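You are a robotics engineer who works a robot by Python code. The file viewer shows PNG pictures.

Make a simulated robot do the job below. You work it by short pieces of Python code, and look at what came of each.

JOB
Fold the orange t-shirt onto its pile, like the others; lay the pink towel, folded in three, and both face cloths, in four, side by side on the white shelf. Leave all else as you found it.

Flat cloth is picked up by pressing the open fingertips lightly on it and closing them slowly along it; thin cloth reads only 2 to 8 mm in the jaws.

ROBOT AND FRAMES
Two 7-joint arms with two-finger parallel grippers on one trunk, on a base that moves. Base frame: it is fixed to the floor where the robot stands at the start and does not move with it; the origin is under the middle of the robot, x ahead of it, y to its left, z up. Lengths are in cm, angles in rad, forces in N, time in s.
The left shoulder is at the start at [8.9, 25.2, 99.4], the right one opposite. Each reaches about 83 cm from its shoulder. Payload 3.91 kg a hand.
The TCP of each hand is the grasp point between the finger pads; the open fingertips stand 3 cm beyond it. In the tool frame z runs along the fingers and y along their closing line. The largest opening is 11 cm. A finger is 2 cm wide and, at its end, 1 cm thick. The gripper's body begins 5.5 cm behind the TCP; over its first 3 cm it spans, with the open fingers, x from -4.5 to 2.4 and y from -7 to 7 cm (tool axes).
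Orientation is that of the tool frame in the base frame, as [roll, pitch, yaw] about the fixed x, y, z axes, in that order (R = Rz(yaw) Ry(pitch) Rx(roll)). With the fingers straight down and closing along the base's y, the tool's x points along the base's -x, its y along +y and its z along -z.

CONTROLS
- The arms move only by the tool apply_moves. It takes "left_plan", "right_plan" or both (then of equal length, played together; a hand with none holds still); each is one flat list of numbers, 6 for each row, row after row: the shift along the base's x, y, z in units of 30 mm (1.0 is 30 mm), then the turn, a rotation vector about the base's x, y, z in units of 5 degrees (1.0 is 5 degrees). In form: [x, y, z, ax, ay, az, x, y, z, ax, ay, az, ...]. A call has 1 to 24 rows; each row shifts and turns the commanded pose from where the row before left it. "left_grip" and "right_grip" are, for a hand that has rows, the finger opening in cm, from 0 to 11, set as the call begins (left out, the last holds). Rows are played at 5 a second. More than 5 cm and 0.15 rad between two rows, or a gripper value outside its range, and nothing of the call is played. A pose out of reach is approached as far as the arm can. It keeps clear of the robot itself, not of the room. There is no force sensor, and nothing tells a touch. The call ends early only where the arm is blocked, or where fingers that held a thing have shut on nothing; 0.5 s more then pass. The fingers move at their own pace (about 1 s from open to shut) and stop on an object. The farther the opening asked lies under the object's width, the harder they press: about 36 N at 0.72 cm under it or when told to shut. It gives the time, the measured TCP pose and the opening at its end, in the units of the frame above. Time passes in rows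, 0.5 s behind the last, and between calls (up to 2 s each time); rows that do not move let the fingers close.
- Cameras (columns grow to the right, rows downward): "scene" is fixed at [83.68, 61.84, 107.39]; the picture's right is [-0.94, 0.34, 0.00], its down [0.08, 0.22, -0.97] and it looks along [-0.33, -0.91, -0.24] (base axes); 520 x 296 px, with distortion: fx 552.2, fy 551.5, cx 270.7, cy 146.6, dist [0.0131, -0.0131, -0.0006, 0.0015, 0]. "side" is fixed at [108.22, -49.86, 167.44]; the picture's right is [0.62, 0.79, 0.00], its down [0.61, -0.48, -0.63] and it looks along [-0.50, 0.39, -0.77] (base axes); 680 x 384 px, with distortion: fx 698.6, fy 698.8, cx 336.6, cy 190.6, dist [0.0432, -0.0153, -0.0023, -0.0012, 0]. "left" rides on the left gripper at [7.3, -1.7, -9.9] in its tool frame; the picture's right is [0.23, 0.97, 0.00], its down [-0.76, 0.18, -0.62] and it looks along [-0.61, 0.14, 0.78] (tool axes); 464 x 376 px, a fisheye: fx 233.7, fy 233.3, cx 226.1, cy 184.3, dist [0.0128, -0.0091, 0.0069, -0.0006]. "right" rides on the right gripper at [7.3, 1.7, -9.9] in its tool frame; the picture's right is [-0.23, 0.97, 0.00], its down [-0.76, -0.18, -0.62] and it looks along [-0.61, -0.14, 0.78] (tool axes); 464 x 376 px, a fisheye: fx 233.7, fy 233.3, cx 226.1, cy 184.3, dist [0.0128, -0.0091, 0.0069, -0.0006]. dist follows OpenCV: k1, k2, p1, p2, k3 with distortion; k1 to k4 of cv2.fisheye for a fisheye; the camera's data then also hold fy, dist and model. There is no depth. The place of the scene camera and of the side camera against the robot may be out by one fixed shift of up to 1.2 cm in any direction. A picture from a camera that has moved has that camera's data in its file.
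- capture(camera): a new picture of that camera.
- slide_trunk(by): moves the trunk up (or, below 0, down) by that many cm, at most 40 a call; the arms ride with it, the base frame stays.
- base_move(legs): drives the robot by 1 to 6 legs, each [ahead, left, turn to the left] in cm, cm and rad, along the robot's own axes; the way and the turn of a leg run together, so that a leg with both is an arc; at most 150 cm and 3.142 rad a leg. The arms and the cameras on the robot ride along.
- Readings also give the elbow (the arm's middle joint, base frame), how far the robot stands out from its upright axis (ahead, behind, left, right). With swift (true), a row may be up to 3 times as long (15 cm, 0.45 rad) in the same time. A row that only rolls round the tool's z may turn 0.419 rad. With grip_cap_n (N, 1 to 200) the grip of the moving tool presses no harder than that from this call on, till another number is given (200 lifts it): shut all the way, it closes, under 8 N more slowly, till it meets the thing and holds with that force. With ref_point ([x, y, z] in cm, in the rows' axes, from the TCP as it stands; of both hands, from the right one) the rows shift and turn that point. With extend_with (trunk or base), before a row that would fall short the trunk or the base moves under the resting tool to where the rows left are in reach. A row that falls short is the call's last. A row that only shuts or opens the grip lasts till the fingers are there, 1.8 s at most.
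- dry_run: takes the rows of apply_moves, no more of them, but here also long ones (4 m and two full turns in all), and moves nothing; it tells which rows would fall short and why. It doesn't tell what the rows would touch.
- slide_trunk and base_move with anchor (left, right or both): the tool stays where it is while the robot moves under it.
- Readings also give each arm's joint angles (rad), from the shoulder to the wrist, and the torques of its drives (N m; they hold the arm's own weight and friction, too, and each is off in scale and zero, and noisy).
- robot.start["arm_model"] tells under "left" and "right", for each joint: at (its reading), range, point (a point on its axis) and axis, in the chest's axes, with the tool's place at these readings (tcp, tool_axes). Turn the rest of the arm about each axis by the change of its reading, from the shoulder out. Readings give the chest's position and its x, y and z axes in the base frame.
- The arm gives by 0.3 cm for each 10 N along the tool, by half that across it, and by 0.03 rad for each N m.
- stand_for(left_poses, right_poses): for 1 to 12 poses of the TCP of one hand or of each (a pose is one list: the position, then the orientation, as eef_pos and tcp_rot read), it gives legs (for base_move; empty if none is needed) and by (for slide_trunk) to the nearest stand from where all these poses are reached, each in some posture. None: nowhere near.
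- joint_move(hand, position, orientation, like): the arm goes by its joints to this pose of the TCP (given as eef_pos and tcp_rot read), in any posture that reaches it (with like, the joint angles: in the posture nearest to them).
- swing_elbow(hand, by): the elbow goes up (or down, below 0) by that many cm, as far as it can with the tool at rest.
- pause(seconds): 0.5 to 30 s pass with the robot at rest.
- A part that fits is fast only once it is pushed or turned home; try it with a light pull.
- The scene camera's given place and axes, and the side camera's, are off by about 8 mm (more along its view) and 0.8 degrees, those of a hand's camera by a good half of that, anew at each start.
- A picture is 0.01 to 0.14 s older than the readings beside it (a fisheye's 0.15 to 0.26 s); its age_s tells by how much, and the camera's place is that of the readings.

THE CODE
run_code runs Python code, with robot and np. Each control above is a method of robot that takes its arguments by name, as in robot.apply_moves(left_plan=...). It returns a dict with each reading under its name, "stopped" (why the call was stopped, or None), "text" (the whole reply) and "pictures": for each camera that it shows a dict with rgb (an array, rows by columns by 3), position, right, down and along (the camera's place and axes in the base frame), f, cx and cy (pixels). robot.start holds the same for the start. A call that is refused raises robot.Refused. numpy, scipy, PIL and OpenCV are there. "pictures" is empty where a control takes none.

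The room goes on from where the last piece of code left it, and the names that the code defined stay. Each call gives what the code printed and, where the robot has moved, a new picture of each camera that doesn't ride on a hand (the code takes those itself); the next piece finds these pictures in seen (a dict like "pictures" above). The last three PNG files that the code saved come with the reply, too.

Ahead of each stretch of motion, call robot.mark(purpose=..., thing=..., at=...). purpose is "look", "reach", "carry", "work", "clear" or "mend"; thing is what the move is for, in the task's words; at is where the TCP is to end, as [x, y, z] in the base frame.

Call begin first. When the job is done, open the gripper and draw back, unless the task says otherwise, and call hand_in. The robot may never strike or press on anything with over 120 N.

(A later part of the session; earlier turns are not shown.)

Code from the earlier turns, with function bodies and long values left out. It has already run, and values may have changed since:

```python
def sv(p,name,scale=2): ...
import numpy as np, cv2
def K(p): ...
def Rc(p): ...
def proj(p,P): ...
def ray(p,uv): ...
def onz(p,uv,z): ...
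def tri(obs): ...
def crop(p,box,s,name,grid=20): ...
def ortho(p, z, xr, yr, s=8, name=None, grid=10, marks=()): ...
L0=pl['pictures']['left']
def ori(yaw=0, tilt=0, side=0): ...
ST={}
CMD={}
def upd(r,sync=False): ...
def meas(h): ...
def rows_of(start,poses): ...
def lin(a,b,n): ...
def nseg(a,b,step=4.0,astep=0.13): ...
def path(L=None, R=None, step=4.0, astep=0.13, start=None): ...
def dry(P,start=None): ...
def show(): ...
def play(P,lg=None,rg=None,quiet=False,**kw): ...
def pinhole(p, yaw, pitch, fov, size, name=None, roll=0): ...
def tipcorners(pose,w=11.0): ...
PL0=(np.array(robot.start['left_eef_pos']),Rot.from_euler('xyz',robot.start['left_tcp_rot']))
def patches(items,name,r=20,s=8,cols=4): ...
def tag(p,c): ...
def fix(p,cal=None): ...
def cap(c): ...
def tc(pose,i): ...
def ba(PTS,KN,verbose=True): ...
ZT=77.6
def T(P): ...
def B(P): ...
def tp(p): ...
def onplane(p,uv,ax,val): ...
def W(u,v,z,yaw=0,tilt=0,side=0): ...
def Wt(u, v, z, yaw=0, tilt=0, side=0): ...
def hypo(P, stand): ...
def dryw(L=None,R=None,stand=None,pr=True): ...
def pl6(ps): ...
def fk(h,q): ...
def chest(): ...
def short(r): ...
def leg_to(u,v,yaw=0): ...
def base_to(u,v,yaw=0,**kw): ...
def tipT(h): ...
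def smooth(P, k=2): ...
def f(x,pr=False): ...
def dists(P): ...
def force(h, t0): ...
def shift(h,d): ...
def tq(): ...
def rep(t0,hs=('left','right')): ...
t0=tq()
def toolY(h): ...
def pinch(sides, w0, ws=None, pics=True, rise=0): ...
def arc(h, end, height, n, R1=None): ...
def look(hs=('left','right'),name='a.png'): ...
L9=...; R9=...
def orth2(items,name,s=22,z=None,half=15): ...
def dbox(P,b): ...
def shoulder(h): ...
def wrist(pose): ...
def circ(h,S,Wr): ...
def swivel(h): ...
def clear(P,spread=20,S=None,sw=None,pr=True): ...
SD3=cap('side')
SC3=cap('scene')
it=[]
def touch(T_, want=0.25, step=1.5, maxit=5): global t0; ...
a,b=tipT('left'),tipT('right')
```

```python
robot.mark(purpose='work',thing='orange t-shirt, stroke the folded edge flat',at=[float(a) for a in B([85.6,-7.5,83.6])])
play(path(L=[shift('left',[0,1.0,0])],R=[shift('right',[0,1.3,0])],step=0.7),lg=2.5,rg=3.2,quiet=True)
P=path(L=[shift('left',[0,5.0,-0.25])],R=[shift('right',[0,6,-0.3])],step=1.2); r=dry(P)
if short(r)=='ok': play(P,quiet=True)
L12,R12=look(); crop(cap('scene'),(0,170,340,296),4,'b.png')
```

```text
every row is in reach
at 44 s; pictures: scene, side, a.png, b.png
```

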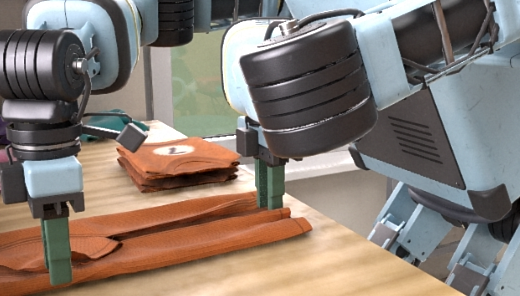

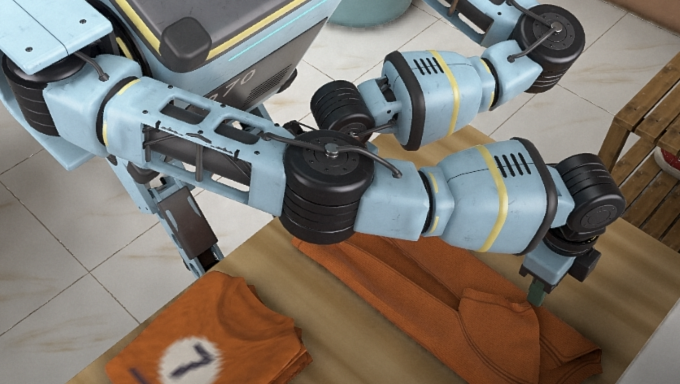

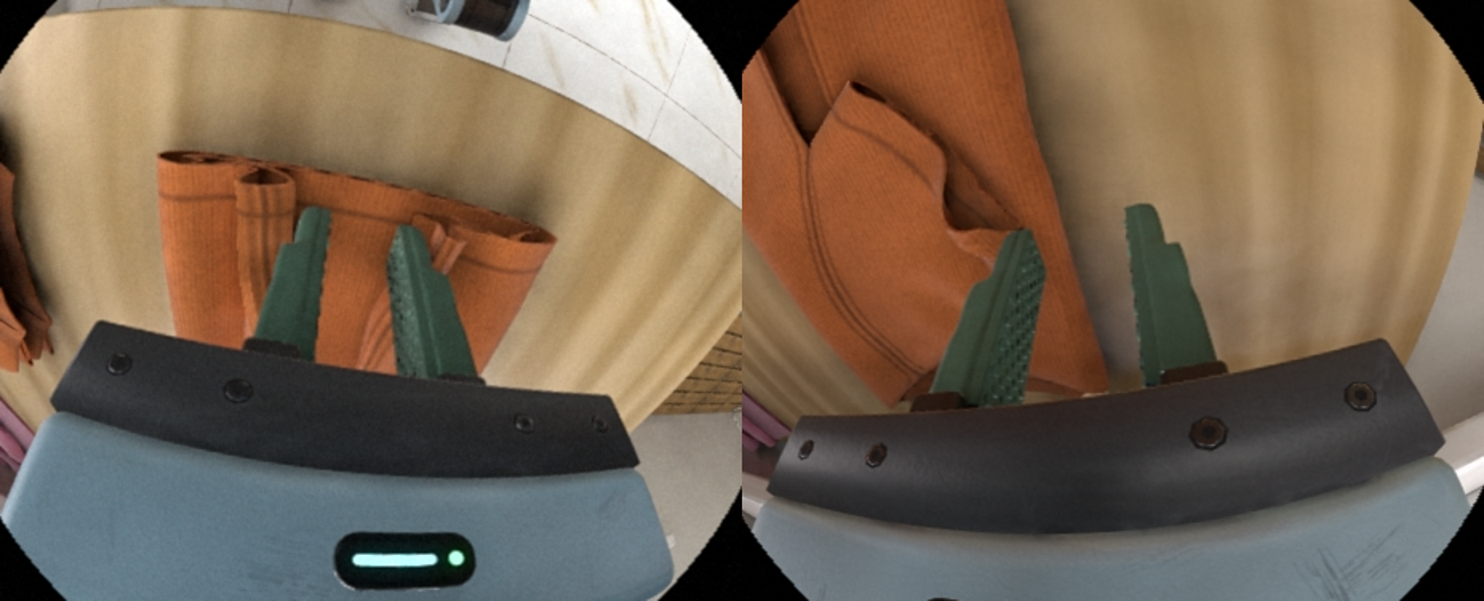

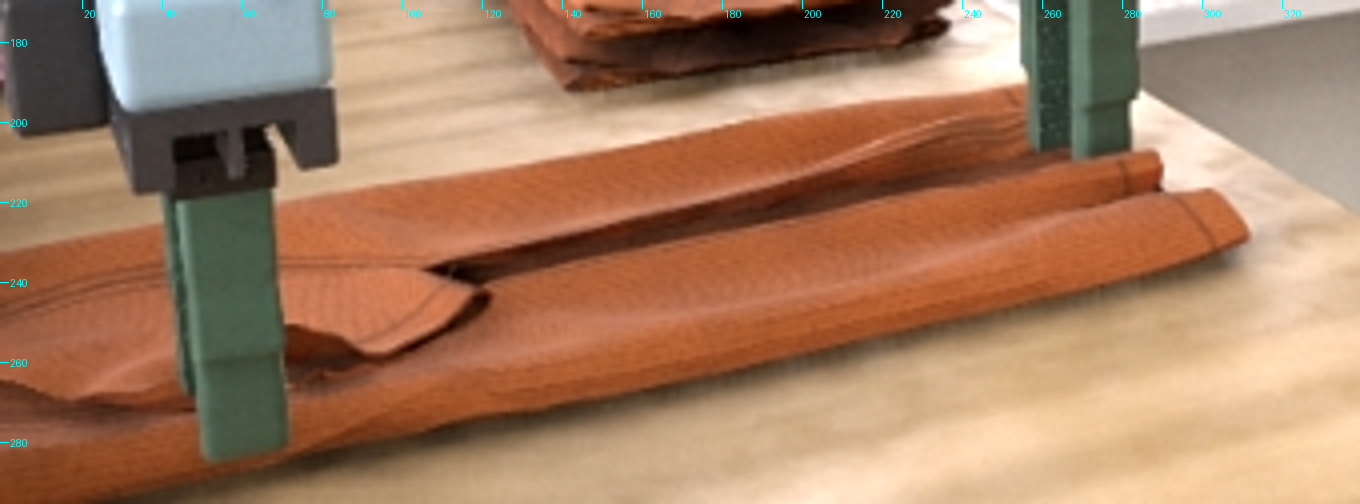

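```python
q=fix(L0); 
def totool(ps,P): return ps[1].inv().apply(P-ps[0])
for uv in[(61,201),(378,244),(33,251),(400,290)]:
    o=totool(PL0,q['position']); d=PL0[1].inv().apply(ray(q,uv)[0]); print([ (o+d*(x-o[0])/d[0]).round(1).tolist() for x in(1.5,2.0,2.4)])
ortho(tp(cap('side')),79,(45,105),(-50,15),14,'b.png',grid=5)
for t in(8,12,16,20):
    L=[Wt(56,-14,86,-10),Wt(68,-3,88,-50,t/2),Wt(92,-10.8,85,-90,t),Wt(94,-10.8,78.3,-90,t),Wt(91.5,-10.8,78.3,-90,t),Wt(77,-10.8,90,-90,t),Wt(61,-10.8,82,-90,t),Wt(52,-10.8,82,-90,t)]
    R=[Wt(85,-12,86,-10),Wt(88,-25,87,-50,-t/2),Wt(92,-23.8,85,-90,-t),Wt(94,-23.8,78.3,-90,-t),Wt(91.5,-23.8,78.3,-90,-t),Wt(77,-23.8,90,-90,-t),Wt(61,-23.8,82,-90,-t),Wt(52,-23.8,82,-90,-t)]
    print(t,short(dryw(L,R,None,False)))
    clear(path(L=L,R=R))
```

```text
[[1.5, -5.9, -5.0], [2.0, -5.6, -5.4], [2.4, -5.2, -5.7]]
[[1.5, 6.5, -4.7], [2.0, 5.8, -5.1], [2.4, 5.2, -5.5]]
[[1.5, -5.9, -7.1], [2.0, -5.5, -7.3], [2.4, -5.2, -7.5]]
[[1.5, 6.6, -7.0], [2.0, 5.9, -7.3], [2.4, 5.3, -7.5]]
8 left: row 8 (row 8: joint 4 at its end (1 is at the shoulder); short by 2.6 cm and 0.0 rad; the last pose is in reach with the trunk mov | right: row 8 (row 8: joint 4 at its end (1 is at the shoulder); short by 1.8 cm and 0.0 rad; the last pose is in reach with the trunk mov
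left swivel -8 {('sill', 'hand'): (0.2, 17)}
right swivel 8 {('sill', 'hand'): (0.2, 17)}
12 left: row 8 (row 8: joint 4 at its end (1 is at the shoulder); short by 3.6 cm and 0.0 rad; the last pose is in reach with the trunk mov | right: row 8 (row 8: joint 4 at its end (1 is at the shoulder); short by 2.9 cm and 0.0 rad; the last pose is in reach with the trunk mov
left swivel -8 {('sill', 'hand'): (0.2, 17)}
right swivel 8 {('sill', 'hand'): (0.2, 17)}
16 left: row 8 (row 8: joint 4 at its end (1 is at the shoulder); short by 4.5 cm and 0.0 rad; the last pose is in reach with the trunk mov | right: row 8 (row 8: joint 4 at its end (1 is at the shoulder); short by 3.8 cm and 0.0 rad; the last pose is in reach with the trunk mov
left swivel -8 {('sill', 'hand'): (0.2, 17)}
right swivel 8 {('sill', 'hand'): (0.2, 17)}
20 left: row 8 (row 8: joint 4 at its end (1 is at the shoulder); short by 5.0 cm and 0.0 rad; the last pose is in reach with the trunk mov | right: row 8 (row 8: joint 4 at its end (1 is at the shoulder); short by 4.4 cm and 0.0 rad; the last pose is in reach with the trunk mov
left swivel -8 {('sill', 'hand'): (0.2, 17)}
right swivel 8 {('shelf', 'arm'): (4.7, 27), ('sill', 'hand'): (0.2, 17)}
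at 44 s; pictures: scene, side, b.png
```

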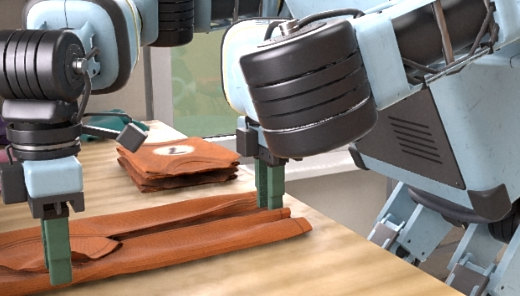

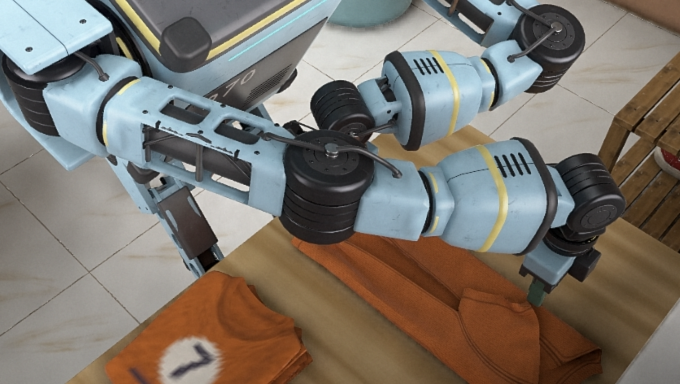

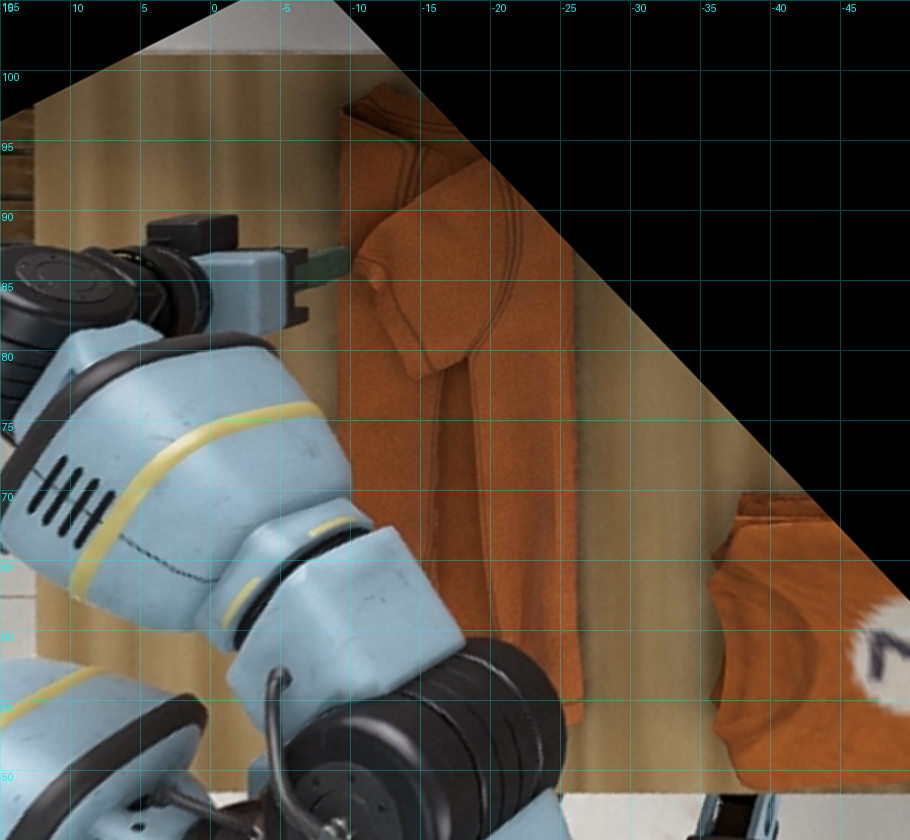

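```python
for t,gap in((8,4),(8,9),(8,11),(8,13),(12,11),(12,13),(0,13),(4,13)):
    vl,vr=-17.3+gap/2,-17.3-gap/2
    L=[Wt(56,-14,86,-10),Wt(68,-3,88,-50,t/2),Wt(92,-5,85,-90,t),Wt(94,vl,78.3,-90,t),Wt(77,vl,90,-90,t),Wt(61,vl,82,-90,t)]
    R=[Wt(85,-12,86,-10),Wt(88,-25,87,-50,-t/2),Wt(92,-28,85,-90,-t),Wt(94,vr,78.3,-90,-t),Wt(77,vr,90,-90,-t),Wt(61,vr,82,-90,-t)]
    print(t,gap,short(dryw(L,R,None,False)))
```

```text
8 4 left: row 4 (row 4: the arm would meet the other arm; short by 2.7 cm and 0.0 rad | right: row 5, 6 (row 5: the arm would meet the other arm; short by 20.4 cm and 0.0 rad; the last pose is in reach with the trunk moved by
8 9 ok
8 11 ok
8 13 ok
12 11 ok
12 13 ok
0 13 ok
4 13 ok
at 44 s; pictures: scene, side
```

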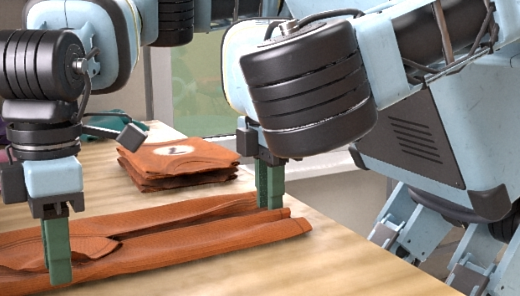

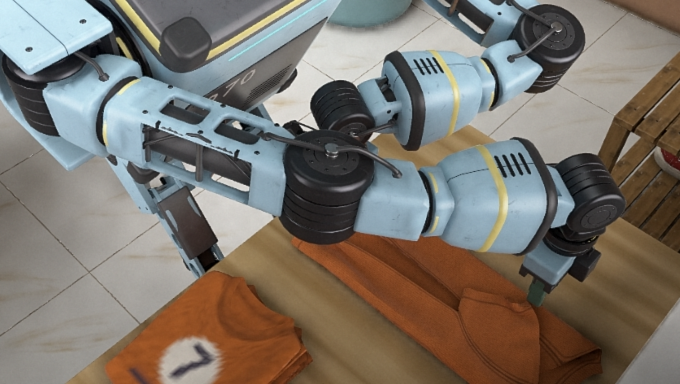

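```python
t=12
L=[Wt(56,-16.5,85,-5),Wt(68,-3,88,-45,t/2),Wt(86,-6,86,-80,t),Wt(93,-10.8,83.5,-90,t)]
R=[Wt(85,-9,85.5,-5),Wt(86,-25,87,-45,-t/2),Wt(90,-26,85.5,-80,-t),Wt(93,-23.5,83.5,-90,-t)]
P=smooth(path(L=L,R=R,step=3.5,astep=0.145),2); print(len(P['left'])); r=dry(P); clear(P)
if short(r)=='ok':
    robot.mark(purpose='reach',thing='orange t-shirt, both shoulders',at=[float(a) for a in B([94,-11,81.5])])
    play({h:P[h][:3] for h in P},quiet=True)
    play({h:P[h][3:] for h in P},lg=4.5,rg=4.5); L13,R13=look()
    orth2([(L13,(90,-15),[(95.25,-10.8),(90.75,-10.8)]),(R13,(90,-22),[(95.25,-23.5),(90.75,-23.5)])],'b.png',z=79)
```

```text
17
every row is in reach
left swivel -8 {('sill', 'hand'): (3.0, 17)}
right swivel 8 {('sill', 'hand'): (2.6, 17)}
left [93.49  2.94 86.5 ] err [-0.02 -0.06  0.07] aerr 0.006 w 4.48 q [1.936, 0.227, -1.468, 0.96, 1.571, -1.405, -0.859] elb [65.7, 21.4, 106.3]
right [ 95.46 -10.9   86.4 ] err [-0.01 -0.09 -0.03] aerr 0.006 w 4.54 q [2.065, 0.182, -1.763, 0.922, -1.304, 1.271, -0.874] elb [74.11, -35.99, 109.7]
t 48.3 base [30.52, -13.54, 0.138] chest [35.53, -12.79, 111.71] out [70.0, 30.0, 37.0, 36.0] trunk [-37.3, 14.2]
at 48 s; pictures: scene, side, a.png, b.png
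```

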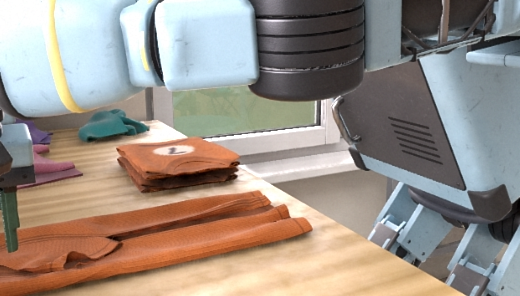

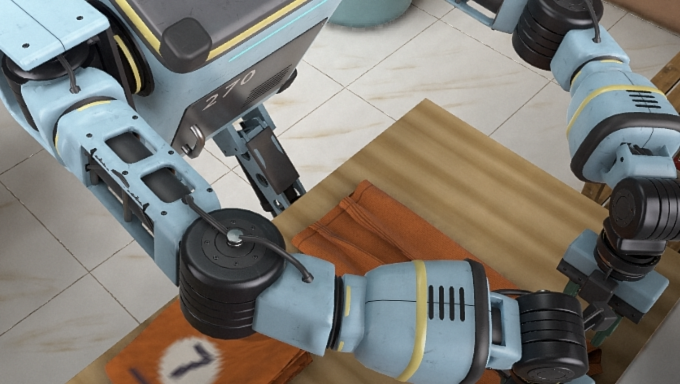

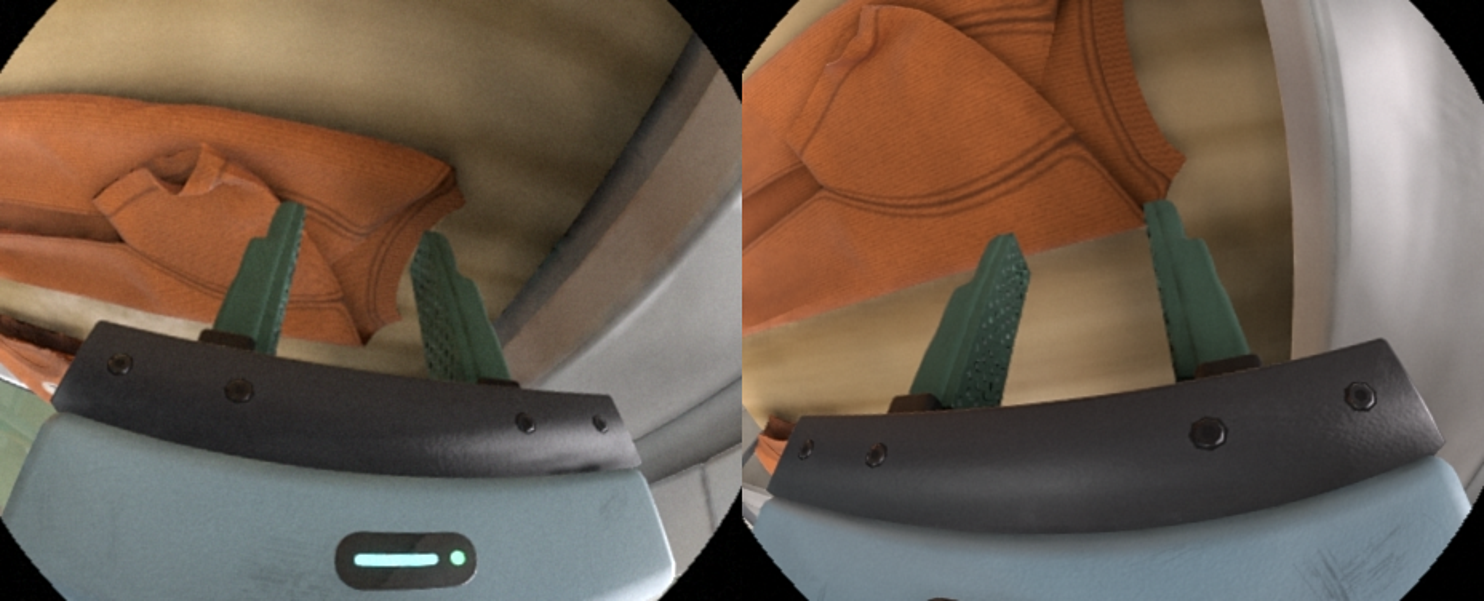

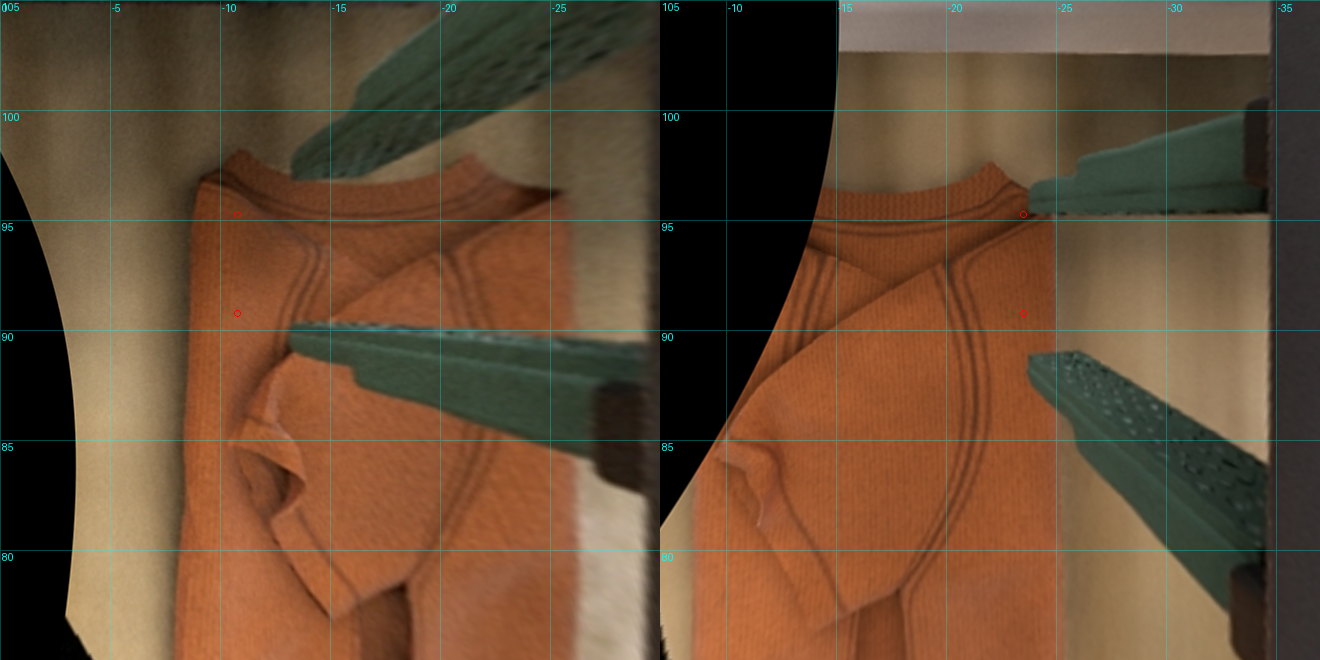

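```python
touch({'left':Wt(92.9,-10.8,78.8,-90,12),'right':Wt(92.1,-23.0,78.5,-90,-12)},want=0.3)
print(T(toolY('left')).round(2),T(toolY('right')).round(2))
look()
```

```text
left tip [ 92.92 -10.88  79.16] dz 0.36 F [0.  1.1 6.6] w 4.48;  right tip [ 92.11 -23.12  78.66] dz 0.17 F [-0.7 -1.3  6.2] w 4.54;
[1. 0. 0.] [ 1.  0. -0.]
at 49 s; pictures: scene, side, a.png
```

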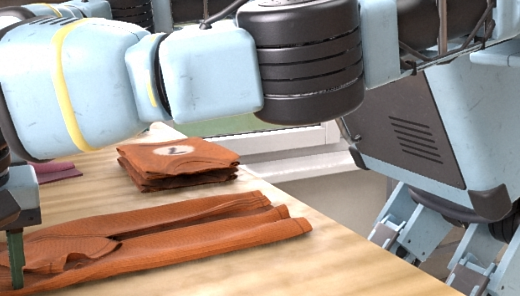

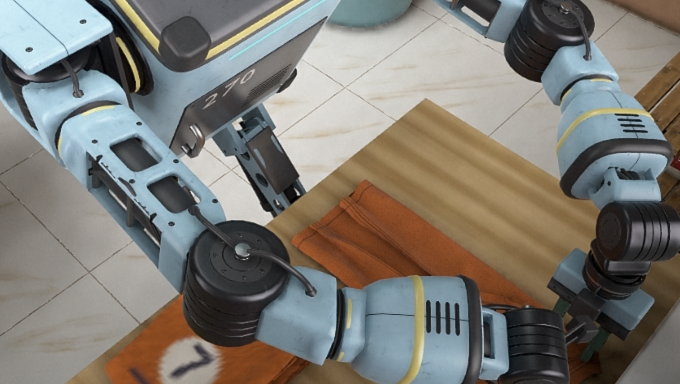

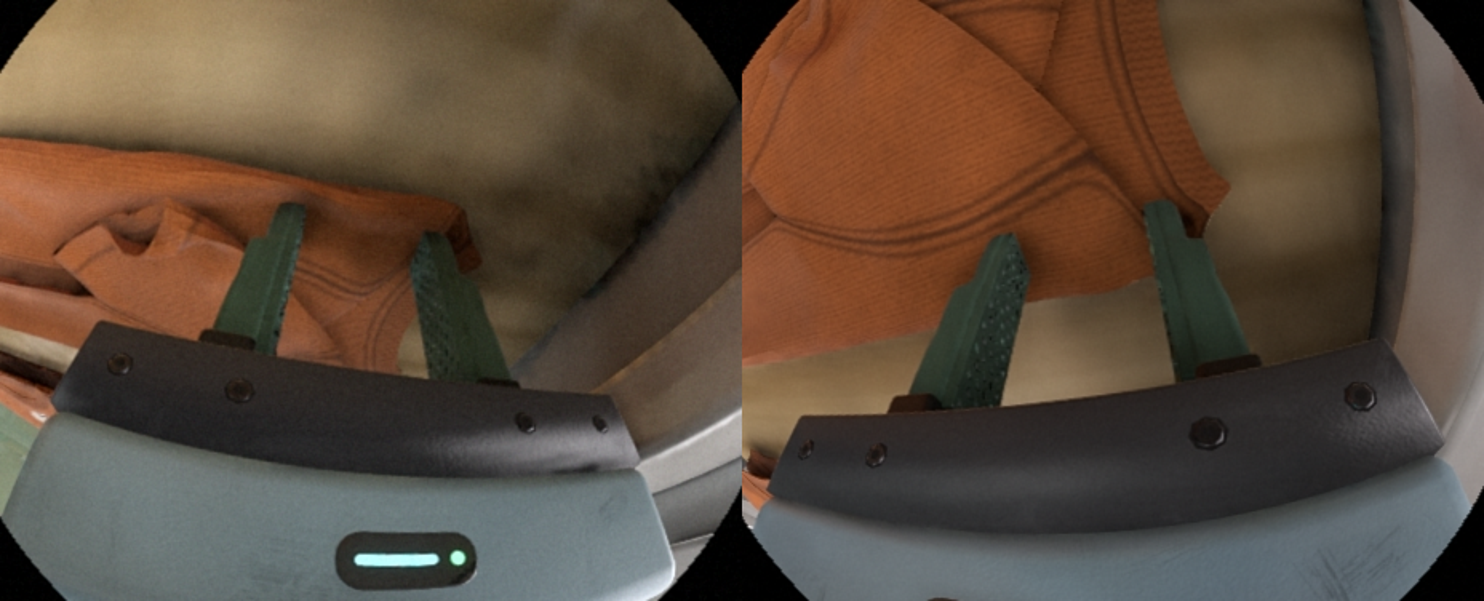

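```python
pinch({'left':-1,'right':-1},4.5,[3.4,2.3,1.3,0],rise=-0.1)
L14,R14=look()
```

```text
left tip [ 92.44 -10.86  79.15] dz 0.37 F [ 1.4 -0.1  6.7] w 3.39;  right tip [ 91.73 -23.09  78.67] dz 0.19 F [ 1.1 -1.2  7. ] w 3.33;
  left tip [ 91.93 -10.93  79.12] dz 0.37 F [0.6 0.7 6.3] w 2.18;  right tip [ 91.05 -23.05  78.67] dz 0.22 F [ 0.4 -1.4  6.6] w 2.3;
  left tip [ 91.41 -10.93  79.11] dz 0.38 F [1.2 0.6 7.9] w 1.31;  right tip [ 90.57 -23.05  78.68] dz 0.25 F [-0.4 -1.   8.2] w 1.22;
  left tip [ 90.99 -10.96  79.08] dz 0.38 F [ 0.5 -0.3  8.6] w 0.38;  right tip [ 90.22 -23.06  78.65] dz 0.25 F [ 1.6 -1.5  8.3] w 0.7;
at 53 s; pictures: scene, side, p.png, a.png
```

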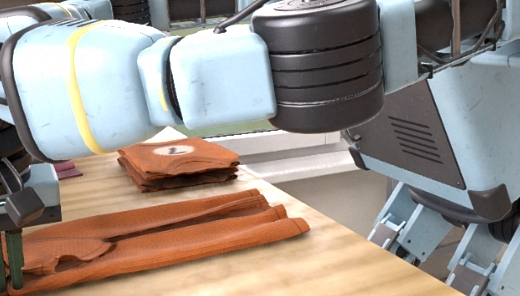

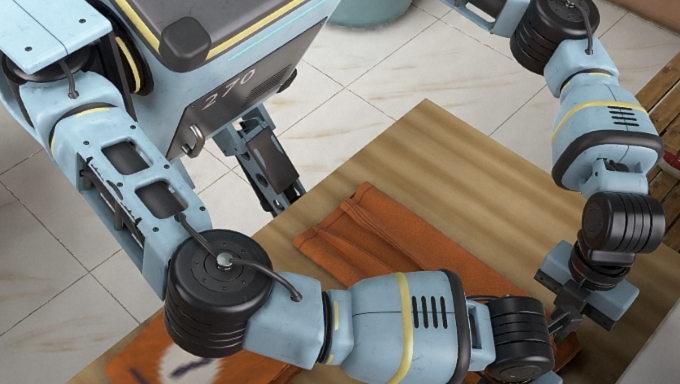

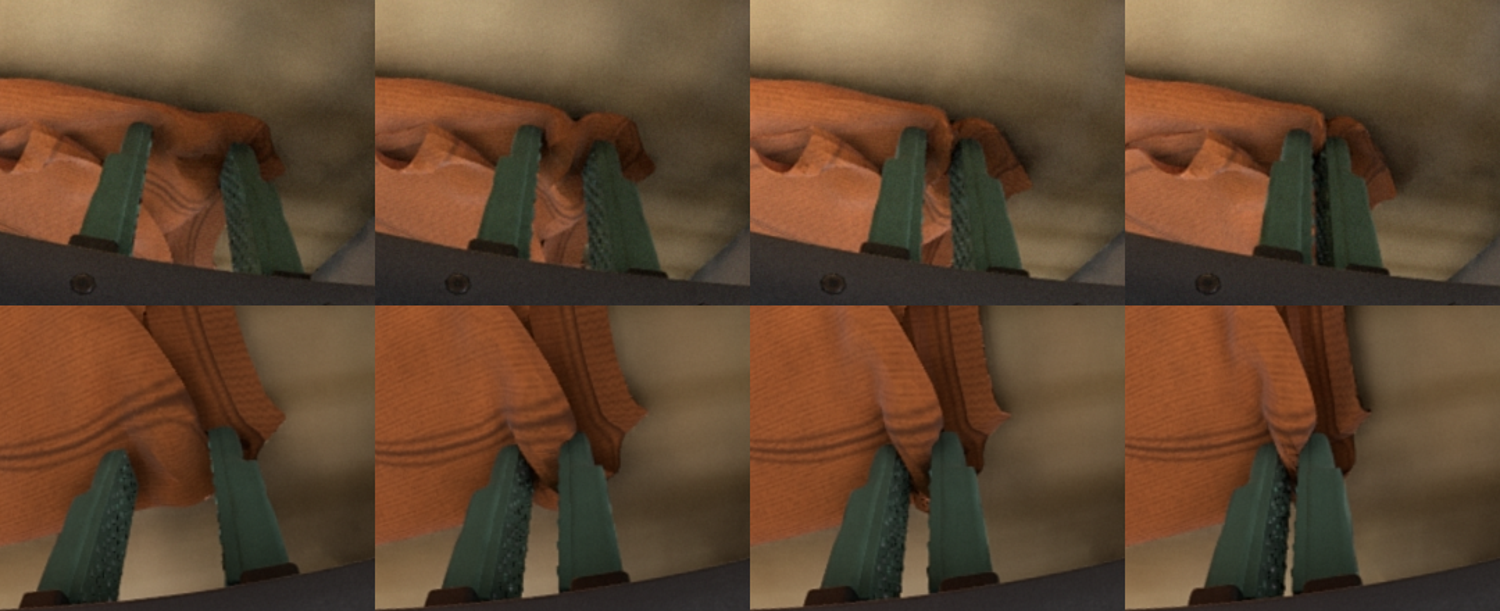

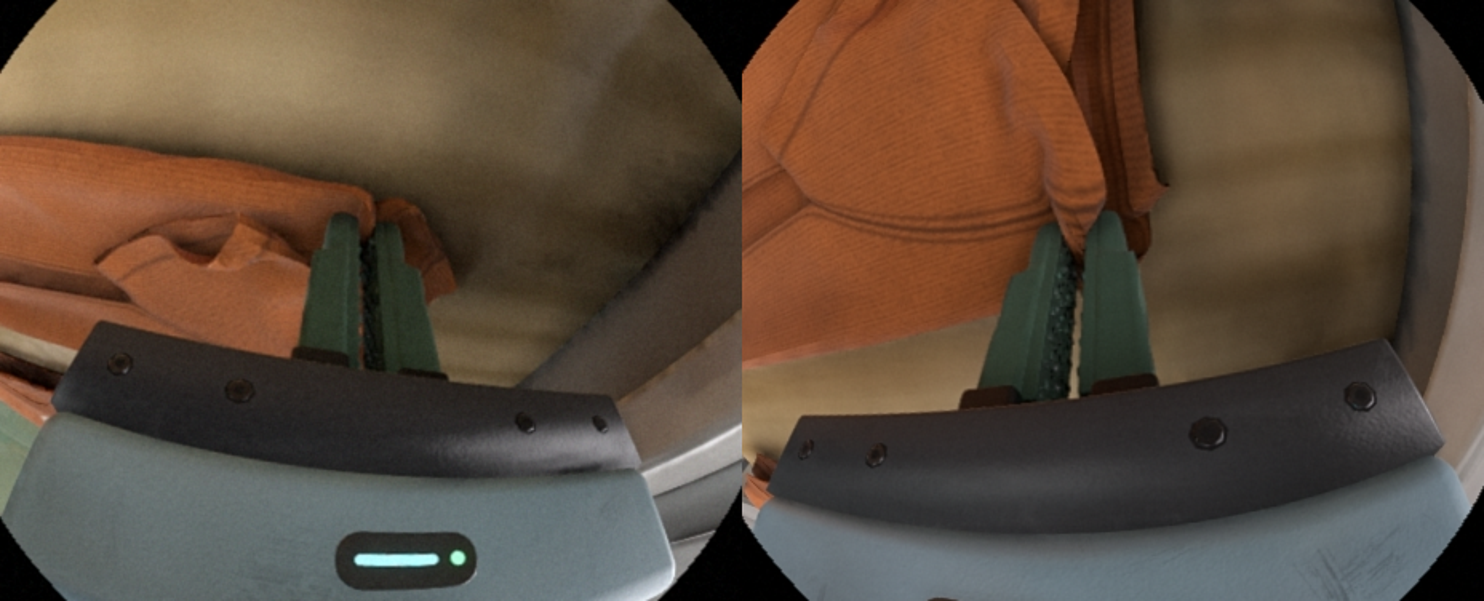

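```python
PF={'left':arc('left',[61.3,-10.8,82],11,18),'right':arc('right',[60.6,-23.1,81.6],11,18)}
r=dry(PF); clear(PF)
if short(r)=='ok':
    robot.mark(purpose='work',thing='orange t-shirt, fold in half',at=[float(a) for a in PF['left'][-1][0]])
    play({h:PF[h][:10] for h in PF}); look(); crop(cap('scene'),(0,120,340,296),4,'b.png')
```

```text
every row is in reach
left swivel -6 {('sill', 'hand'): (3.5, 1)}
right swivel 10 {('sill', 'hand'): (4.3, 1)}
left [74.26  0.21 94.42] err [ 0.03 -0.05  0.02] aerr 0.005 w 0.38 q [2.044, 0.581, -1.461, 1.96, 1.613, -1.459, -0.188] elb [60.91, 32.09, 110.0]
right [ 75.46 -13.29  93.95] err [ 0.07 -0.07 -0.1 ] aerr 0.003 w 0.67 q [2.323, 0.522, -1.798, 1.957, -1.374, 1.192, -0.185] elb [72.0, -47.4, 117.41]
t 55.6 base [30.53, -13.54, 0.138] chest [35.61, -12.79, 111.77] out [51.0, 30.0, 47.0, 46.0] trunk [-37.3, 14.2]
at 56 s; pictures: scene, side, a.png, b.png
```

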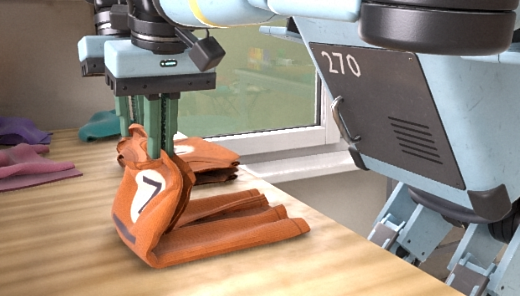

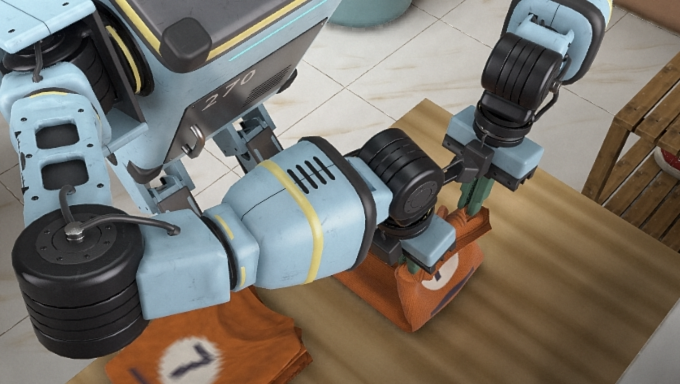

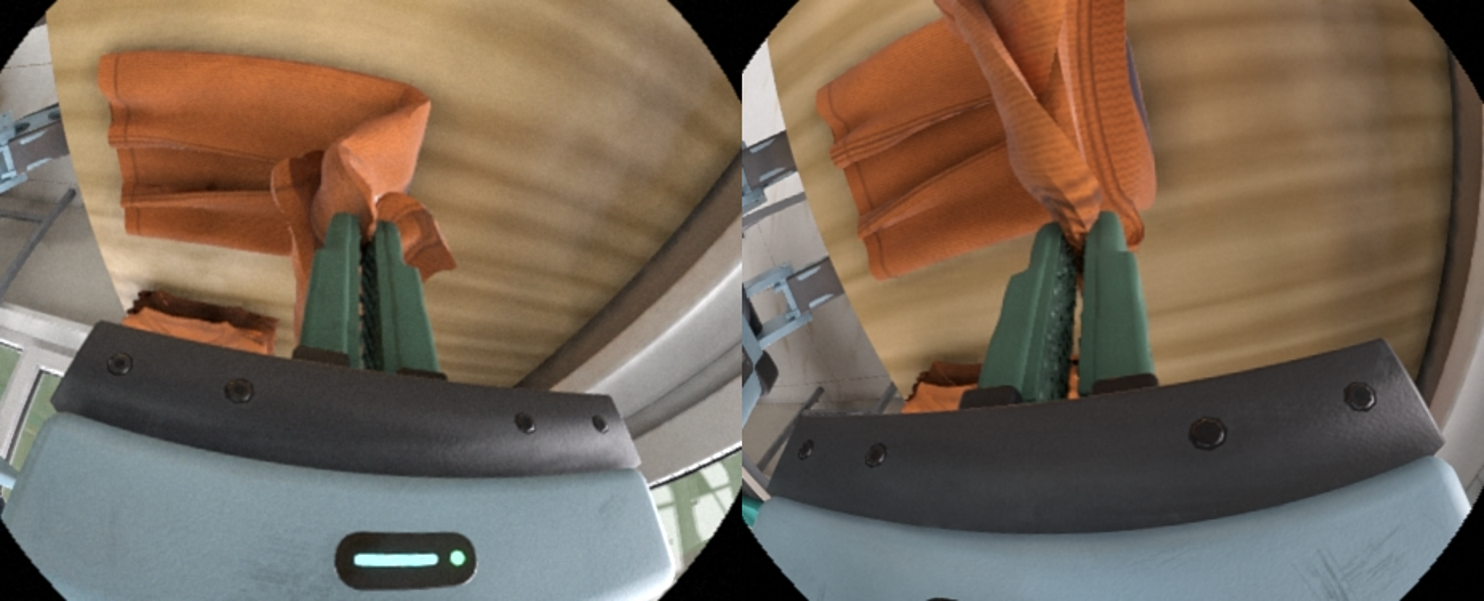

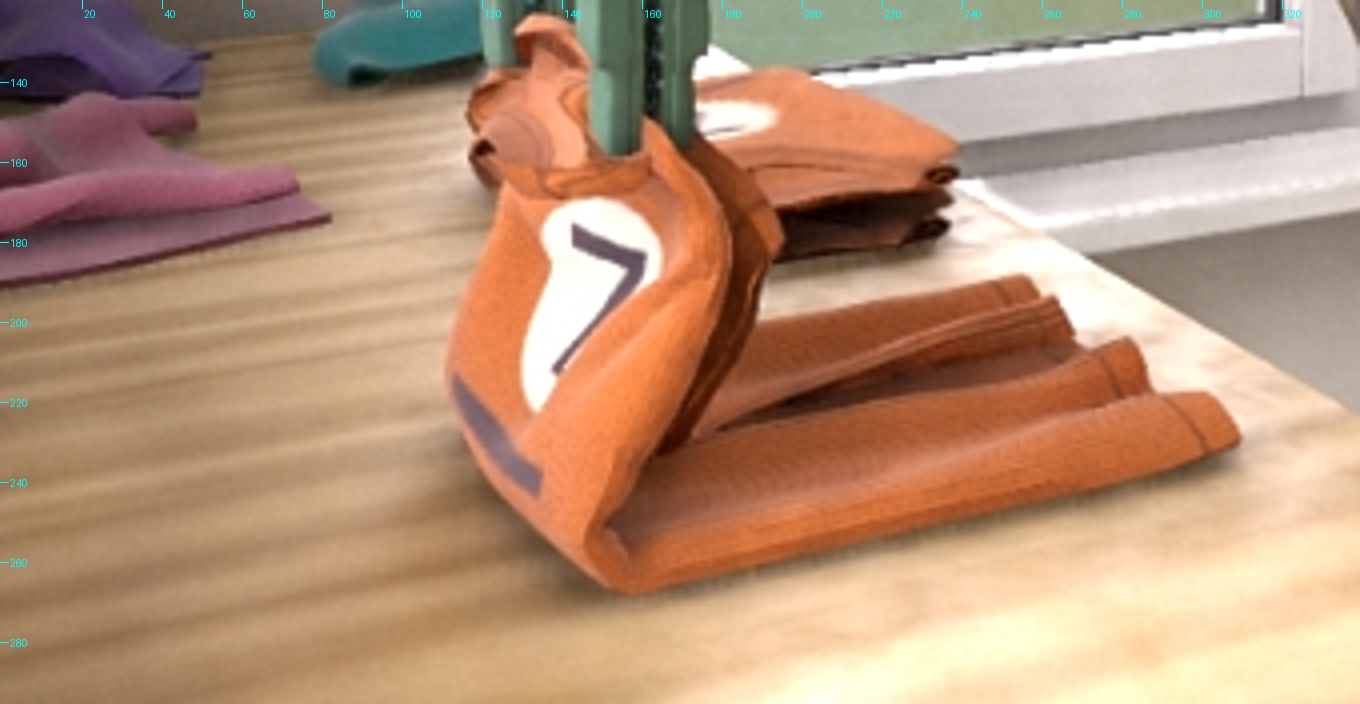

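```python
play({h:PF[h][10:] for h in PF}); L15,R15=look(); crop(cap('scene'),(60,120,400,296),4,'b.png')
orth2([(cap('side'),(65,-17),[]),(L15,(65,-17),[])],'c.png',z=80,half=16,s=20)
```

```text
left [62.07 -1.53 84.92] err [-0.05 -0.07 -0.01] aerr 0.006 w 0.38 q [1.861, 0.625, -1.625, 2.353, 1.276, -1.361, 0.171] elb [59.3, 33.09, 104.39]
right [ 63.32 -15.09  84.41] err [-0.01 -0.12 -0.12] aerr 0.005 w 0.67 q [2.182, 0.503, -1.962, 2.337, -1.808, 1.063, 0.297] elb [72.81, -46.91, 112.81]
t 58.7 base [30.53, -13.54, 0.138] chest [35.58, -12.8, 111.78] out [44.0, 30.0, 48.0, 46.0] trunk [-37.3, 14.2]
at 60 s; pictures: scene, side, a.png, b.png, c.png
```

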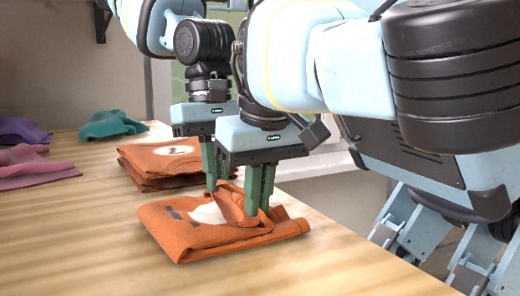

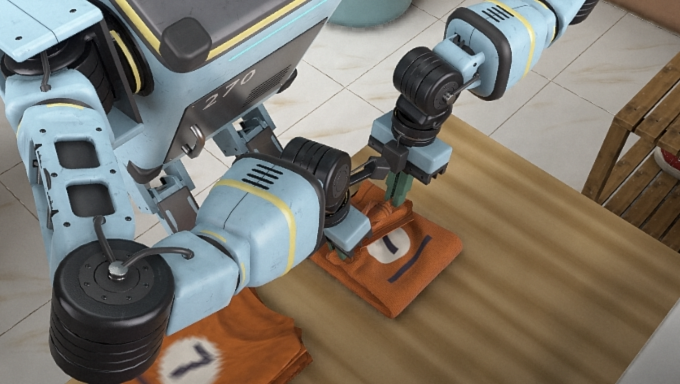

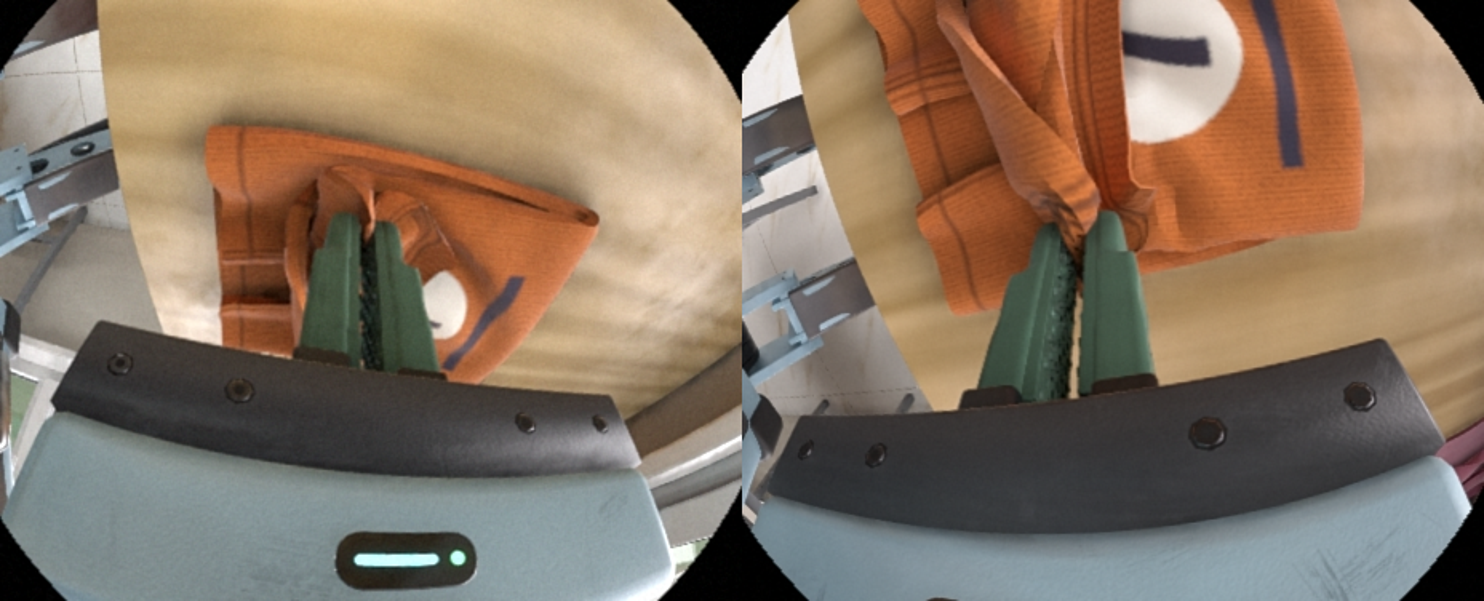

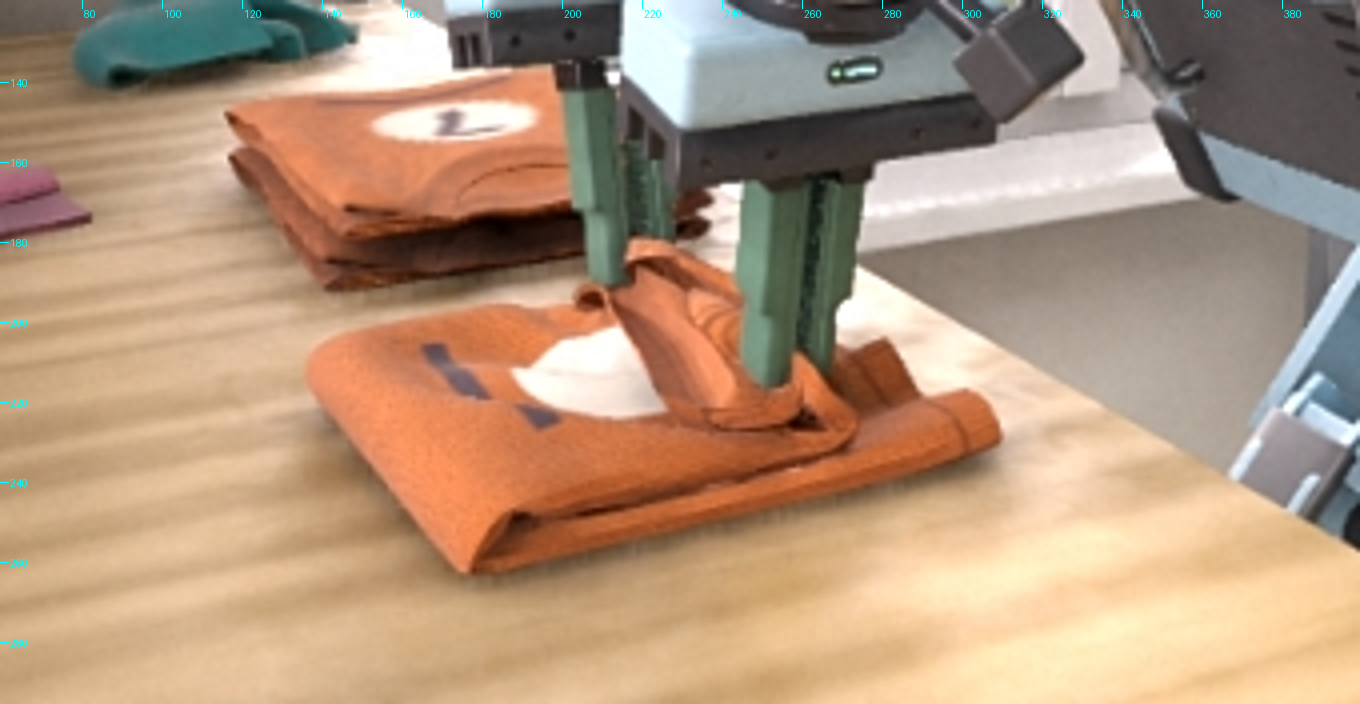

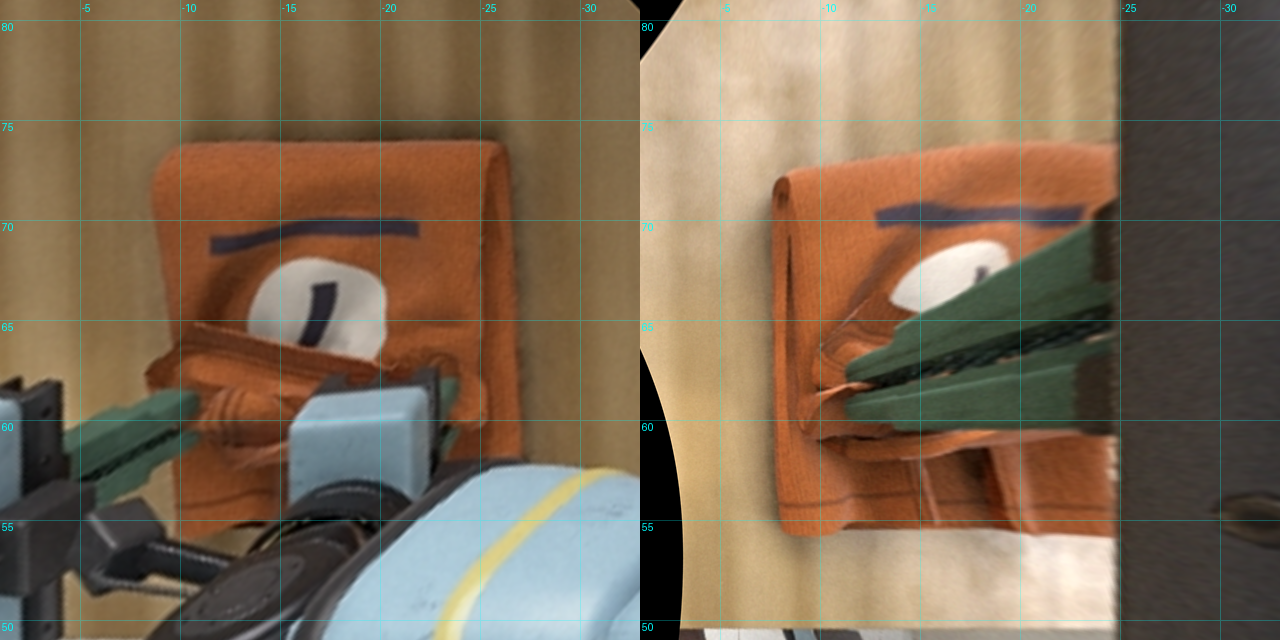

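```python
play(path(L=[shift('left',[2.6,0.2,0.3])],R=[shift('right',[1.8,-0.2,0.3])],step=0.9),quiet=True)
robot.mark(purpose='clear',thing='orange t-shirt, let go of the shoulders',at=[float(a) for a in B([62,-10.6,85.3])])
play(path(L=[shift('left',[-1.5,0,0])],R=[shift('right',[-1.4,0,0])],step=0.8),lg=3.5,rg=3.5,quiet=True)
L15,R15=look(); crop(cap('scene'),(60,120,400,296),4,'b.png')
orth2([(cap('side'),(65,-17),[]),(L15,(65,-17),[])],'c.png',z=80.5,half=16,s=20)
```

```text
at 63 s; pictures: scene, side, a.png, b.png, c.png
```

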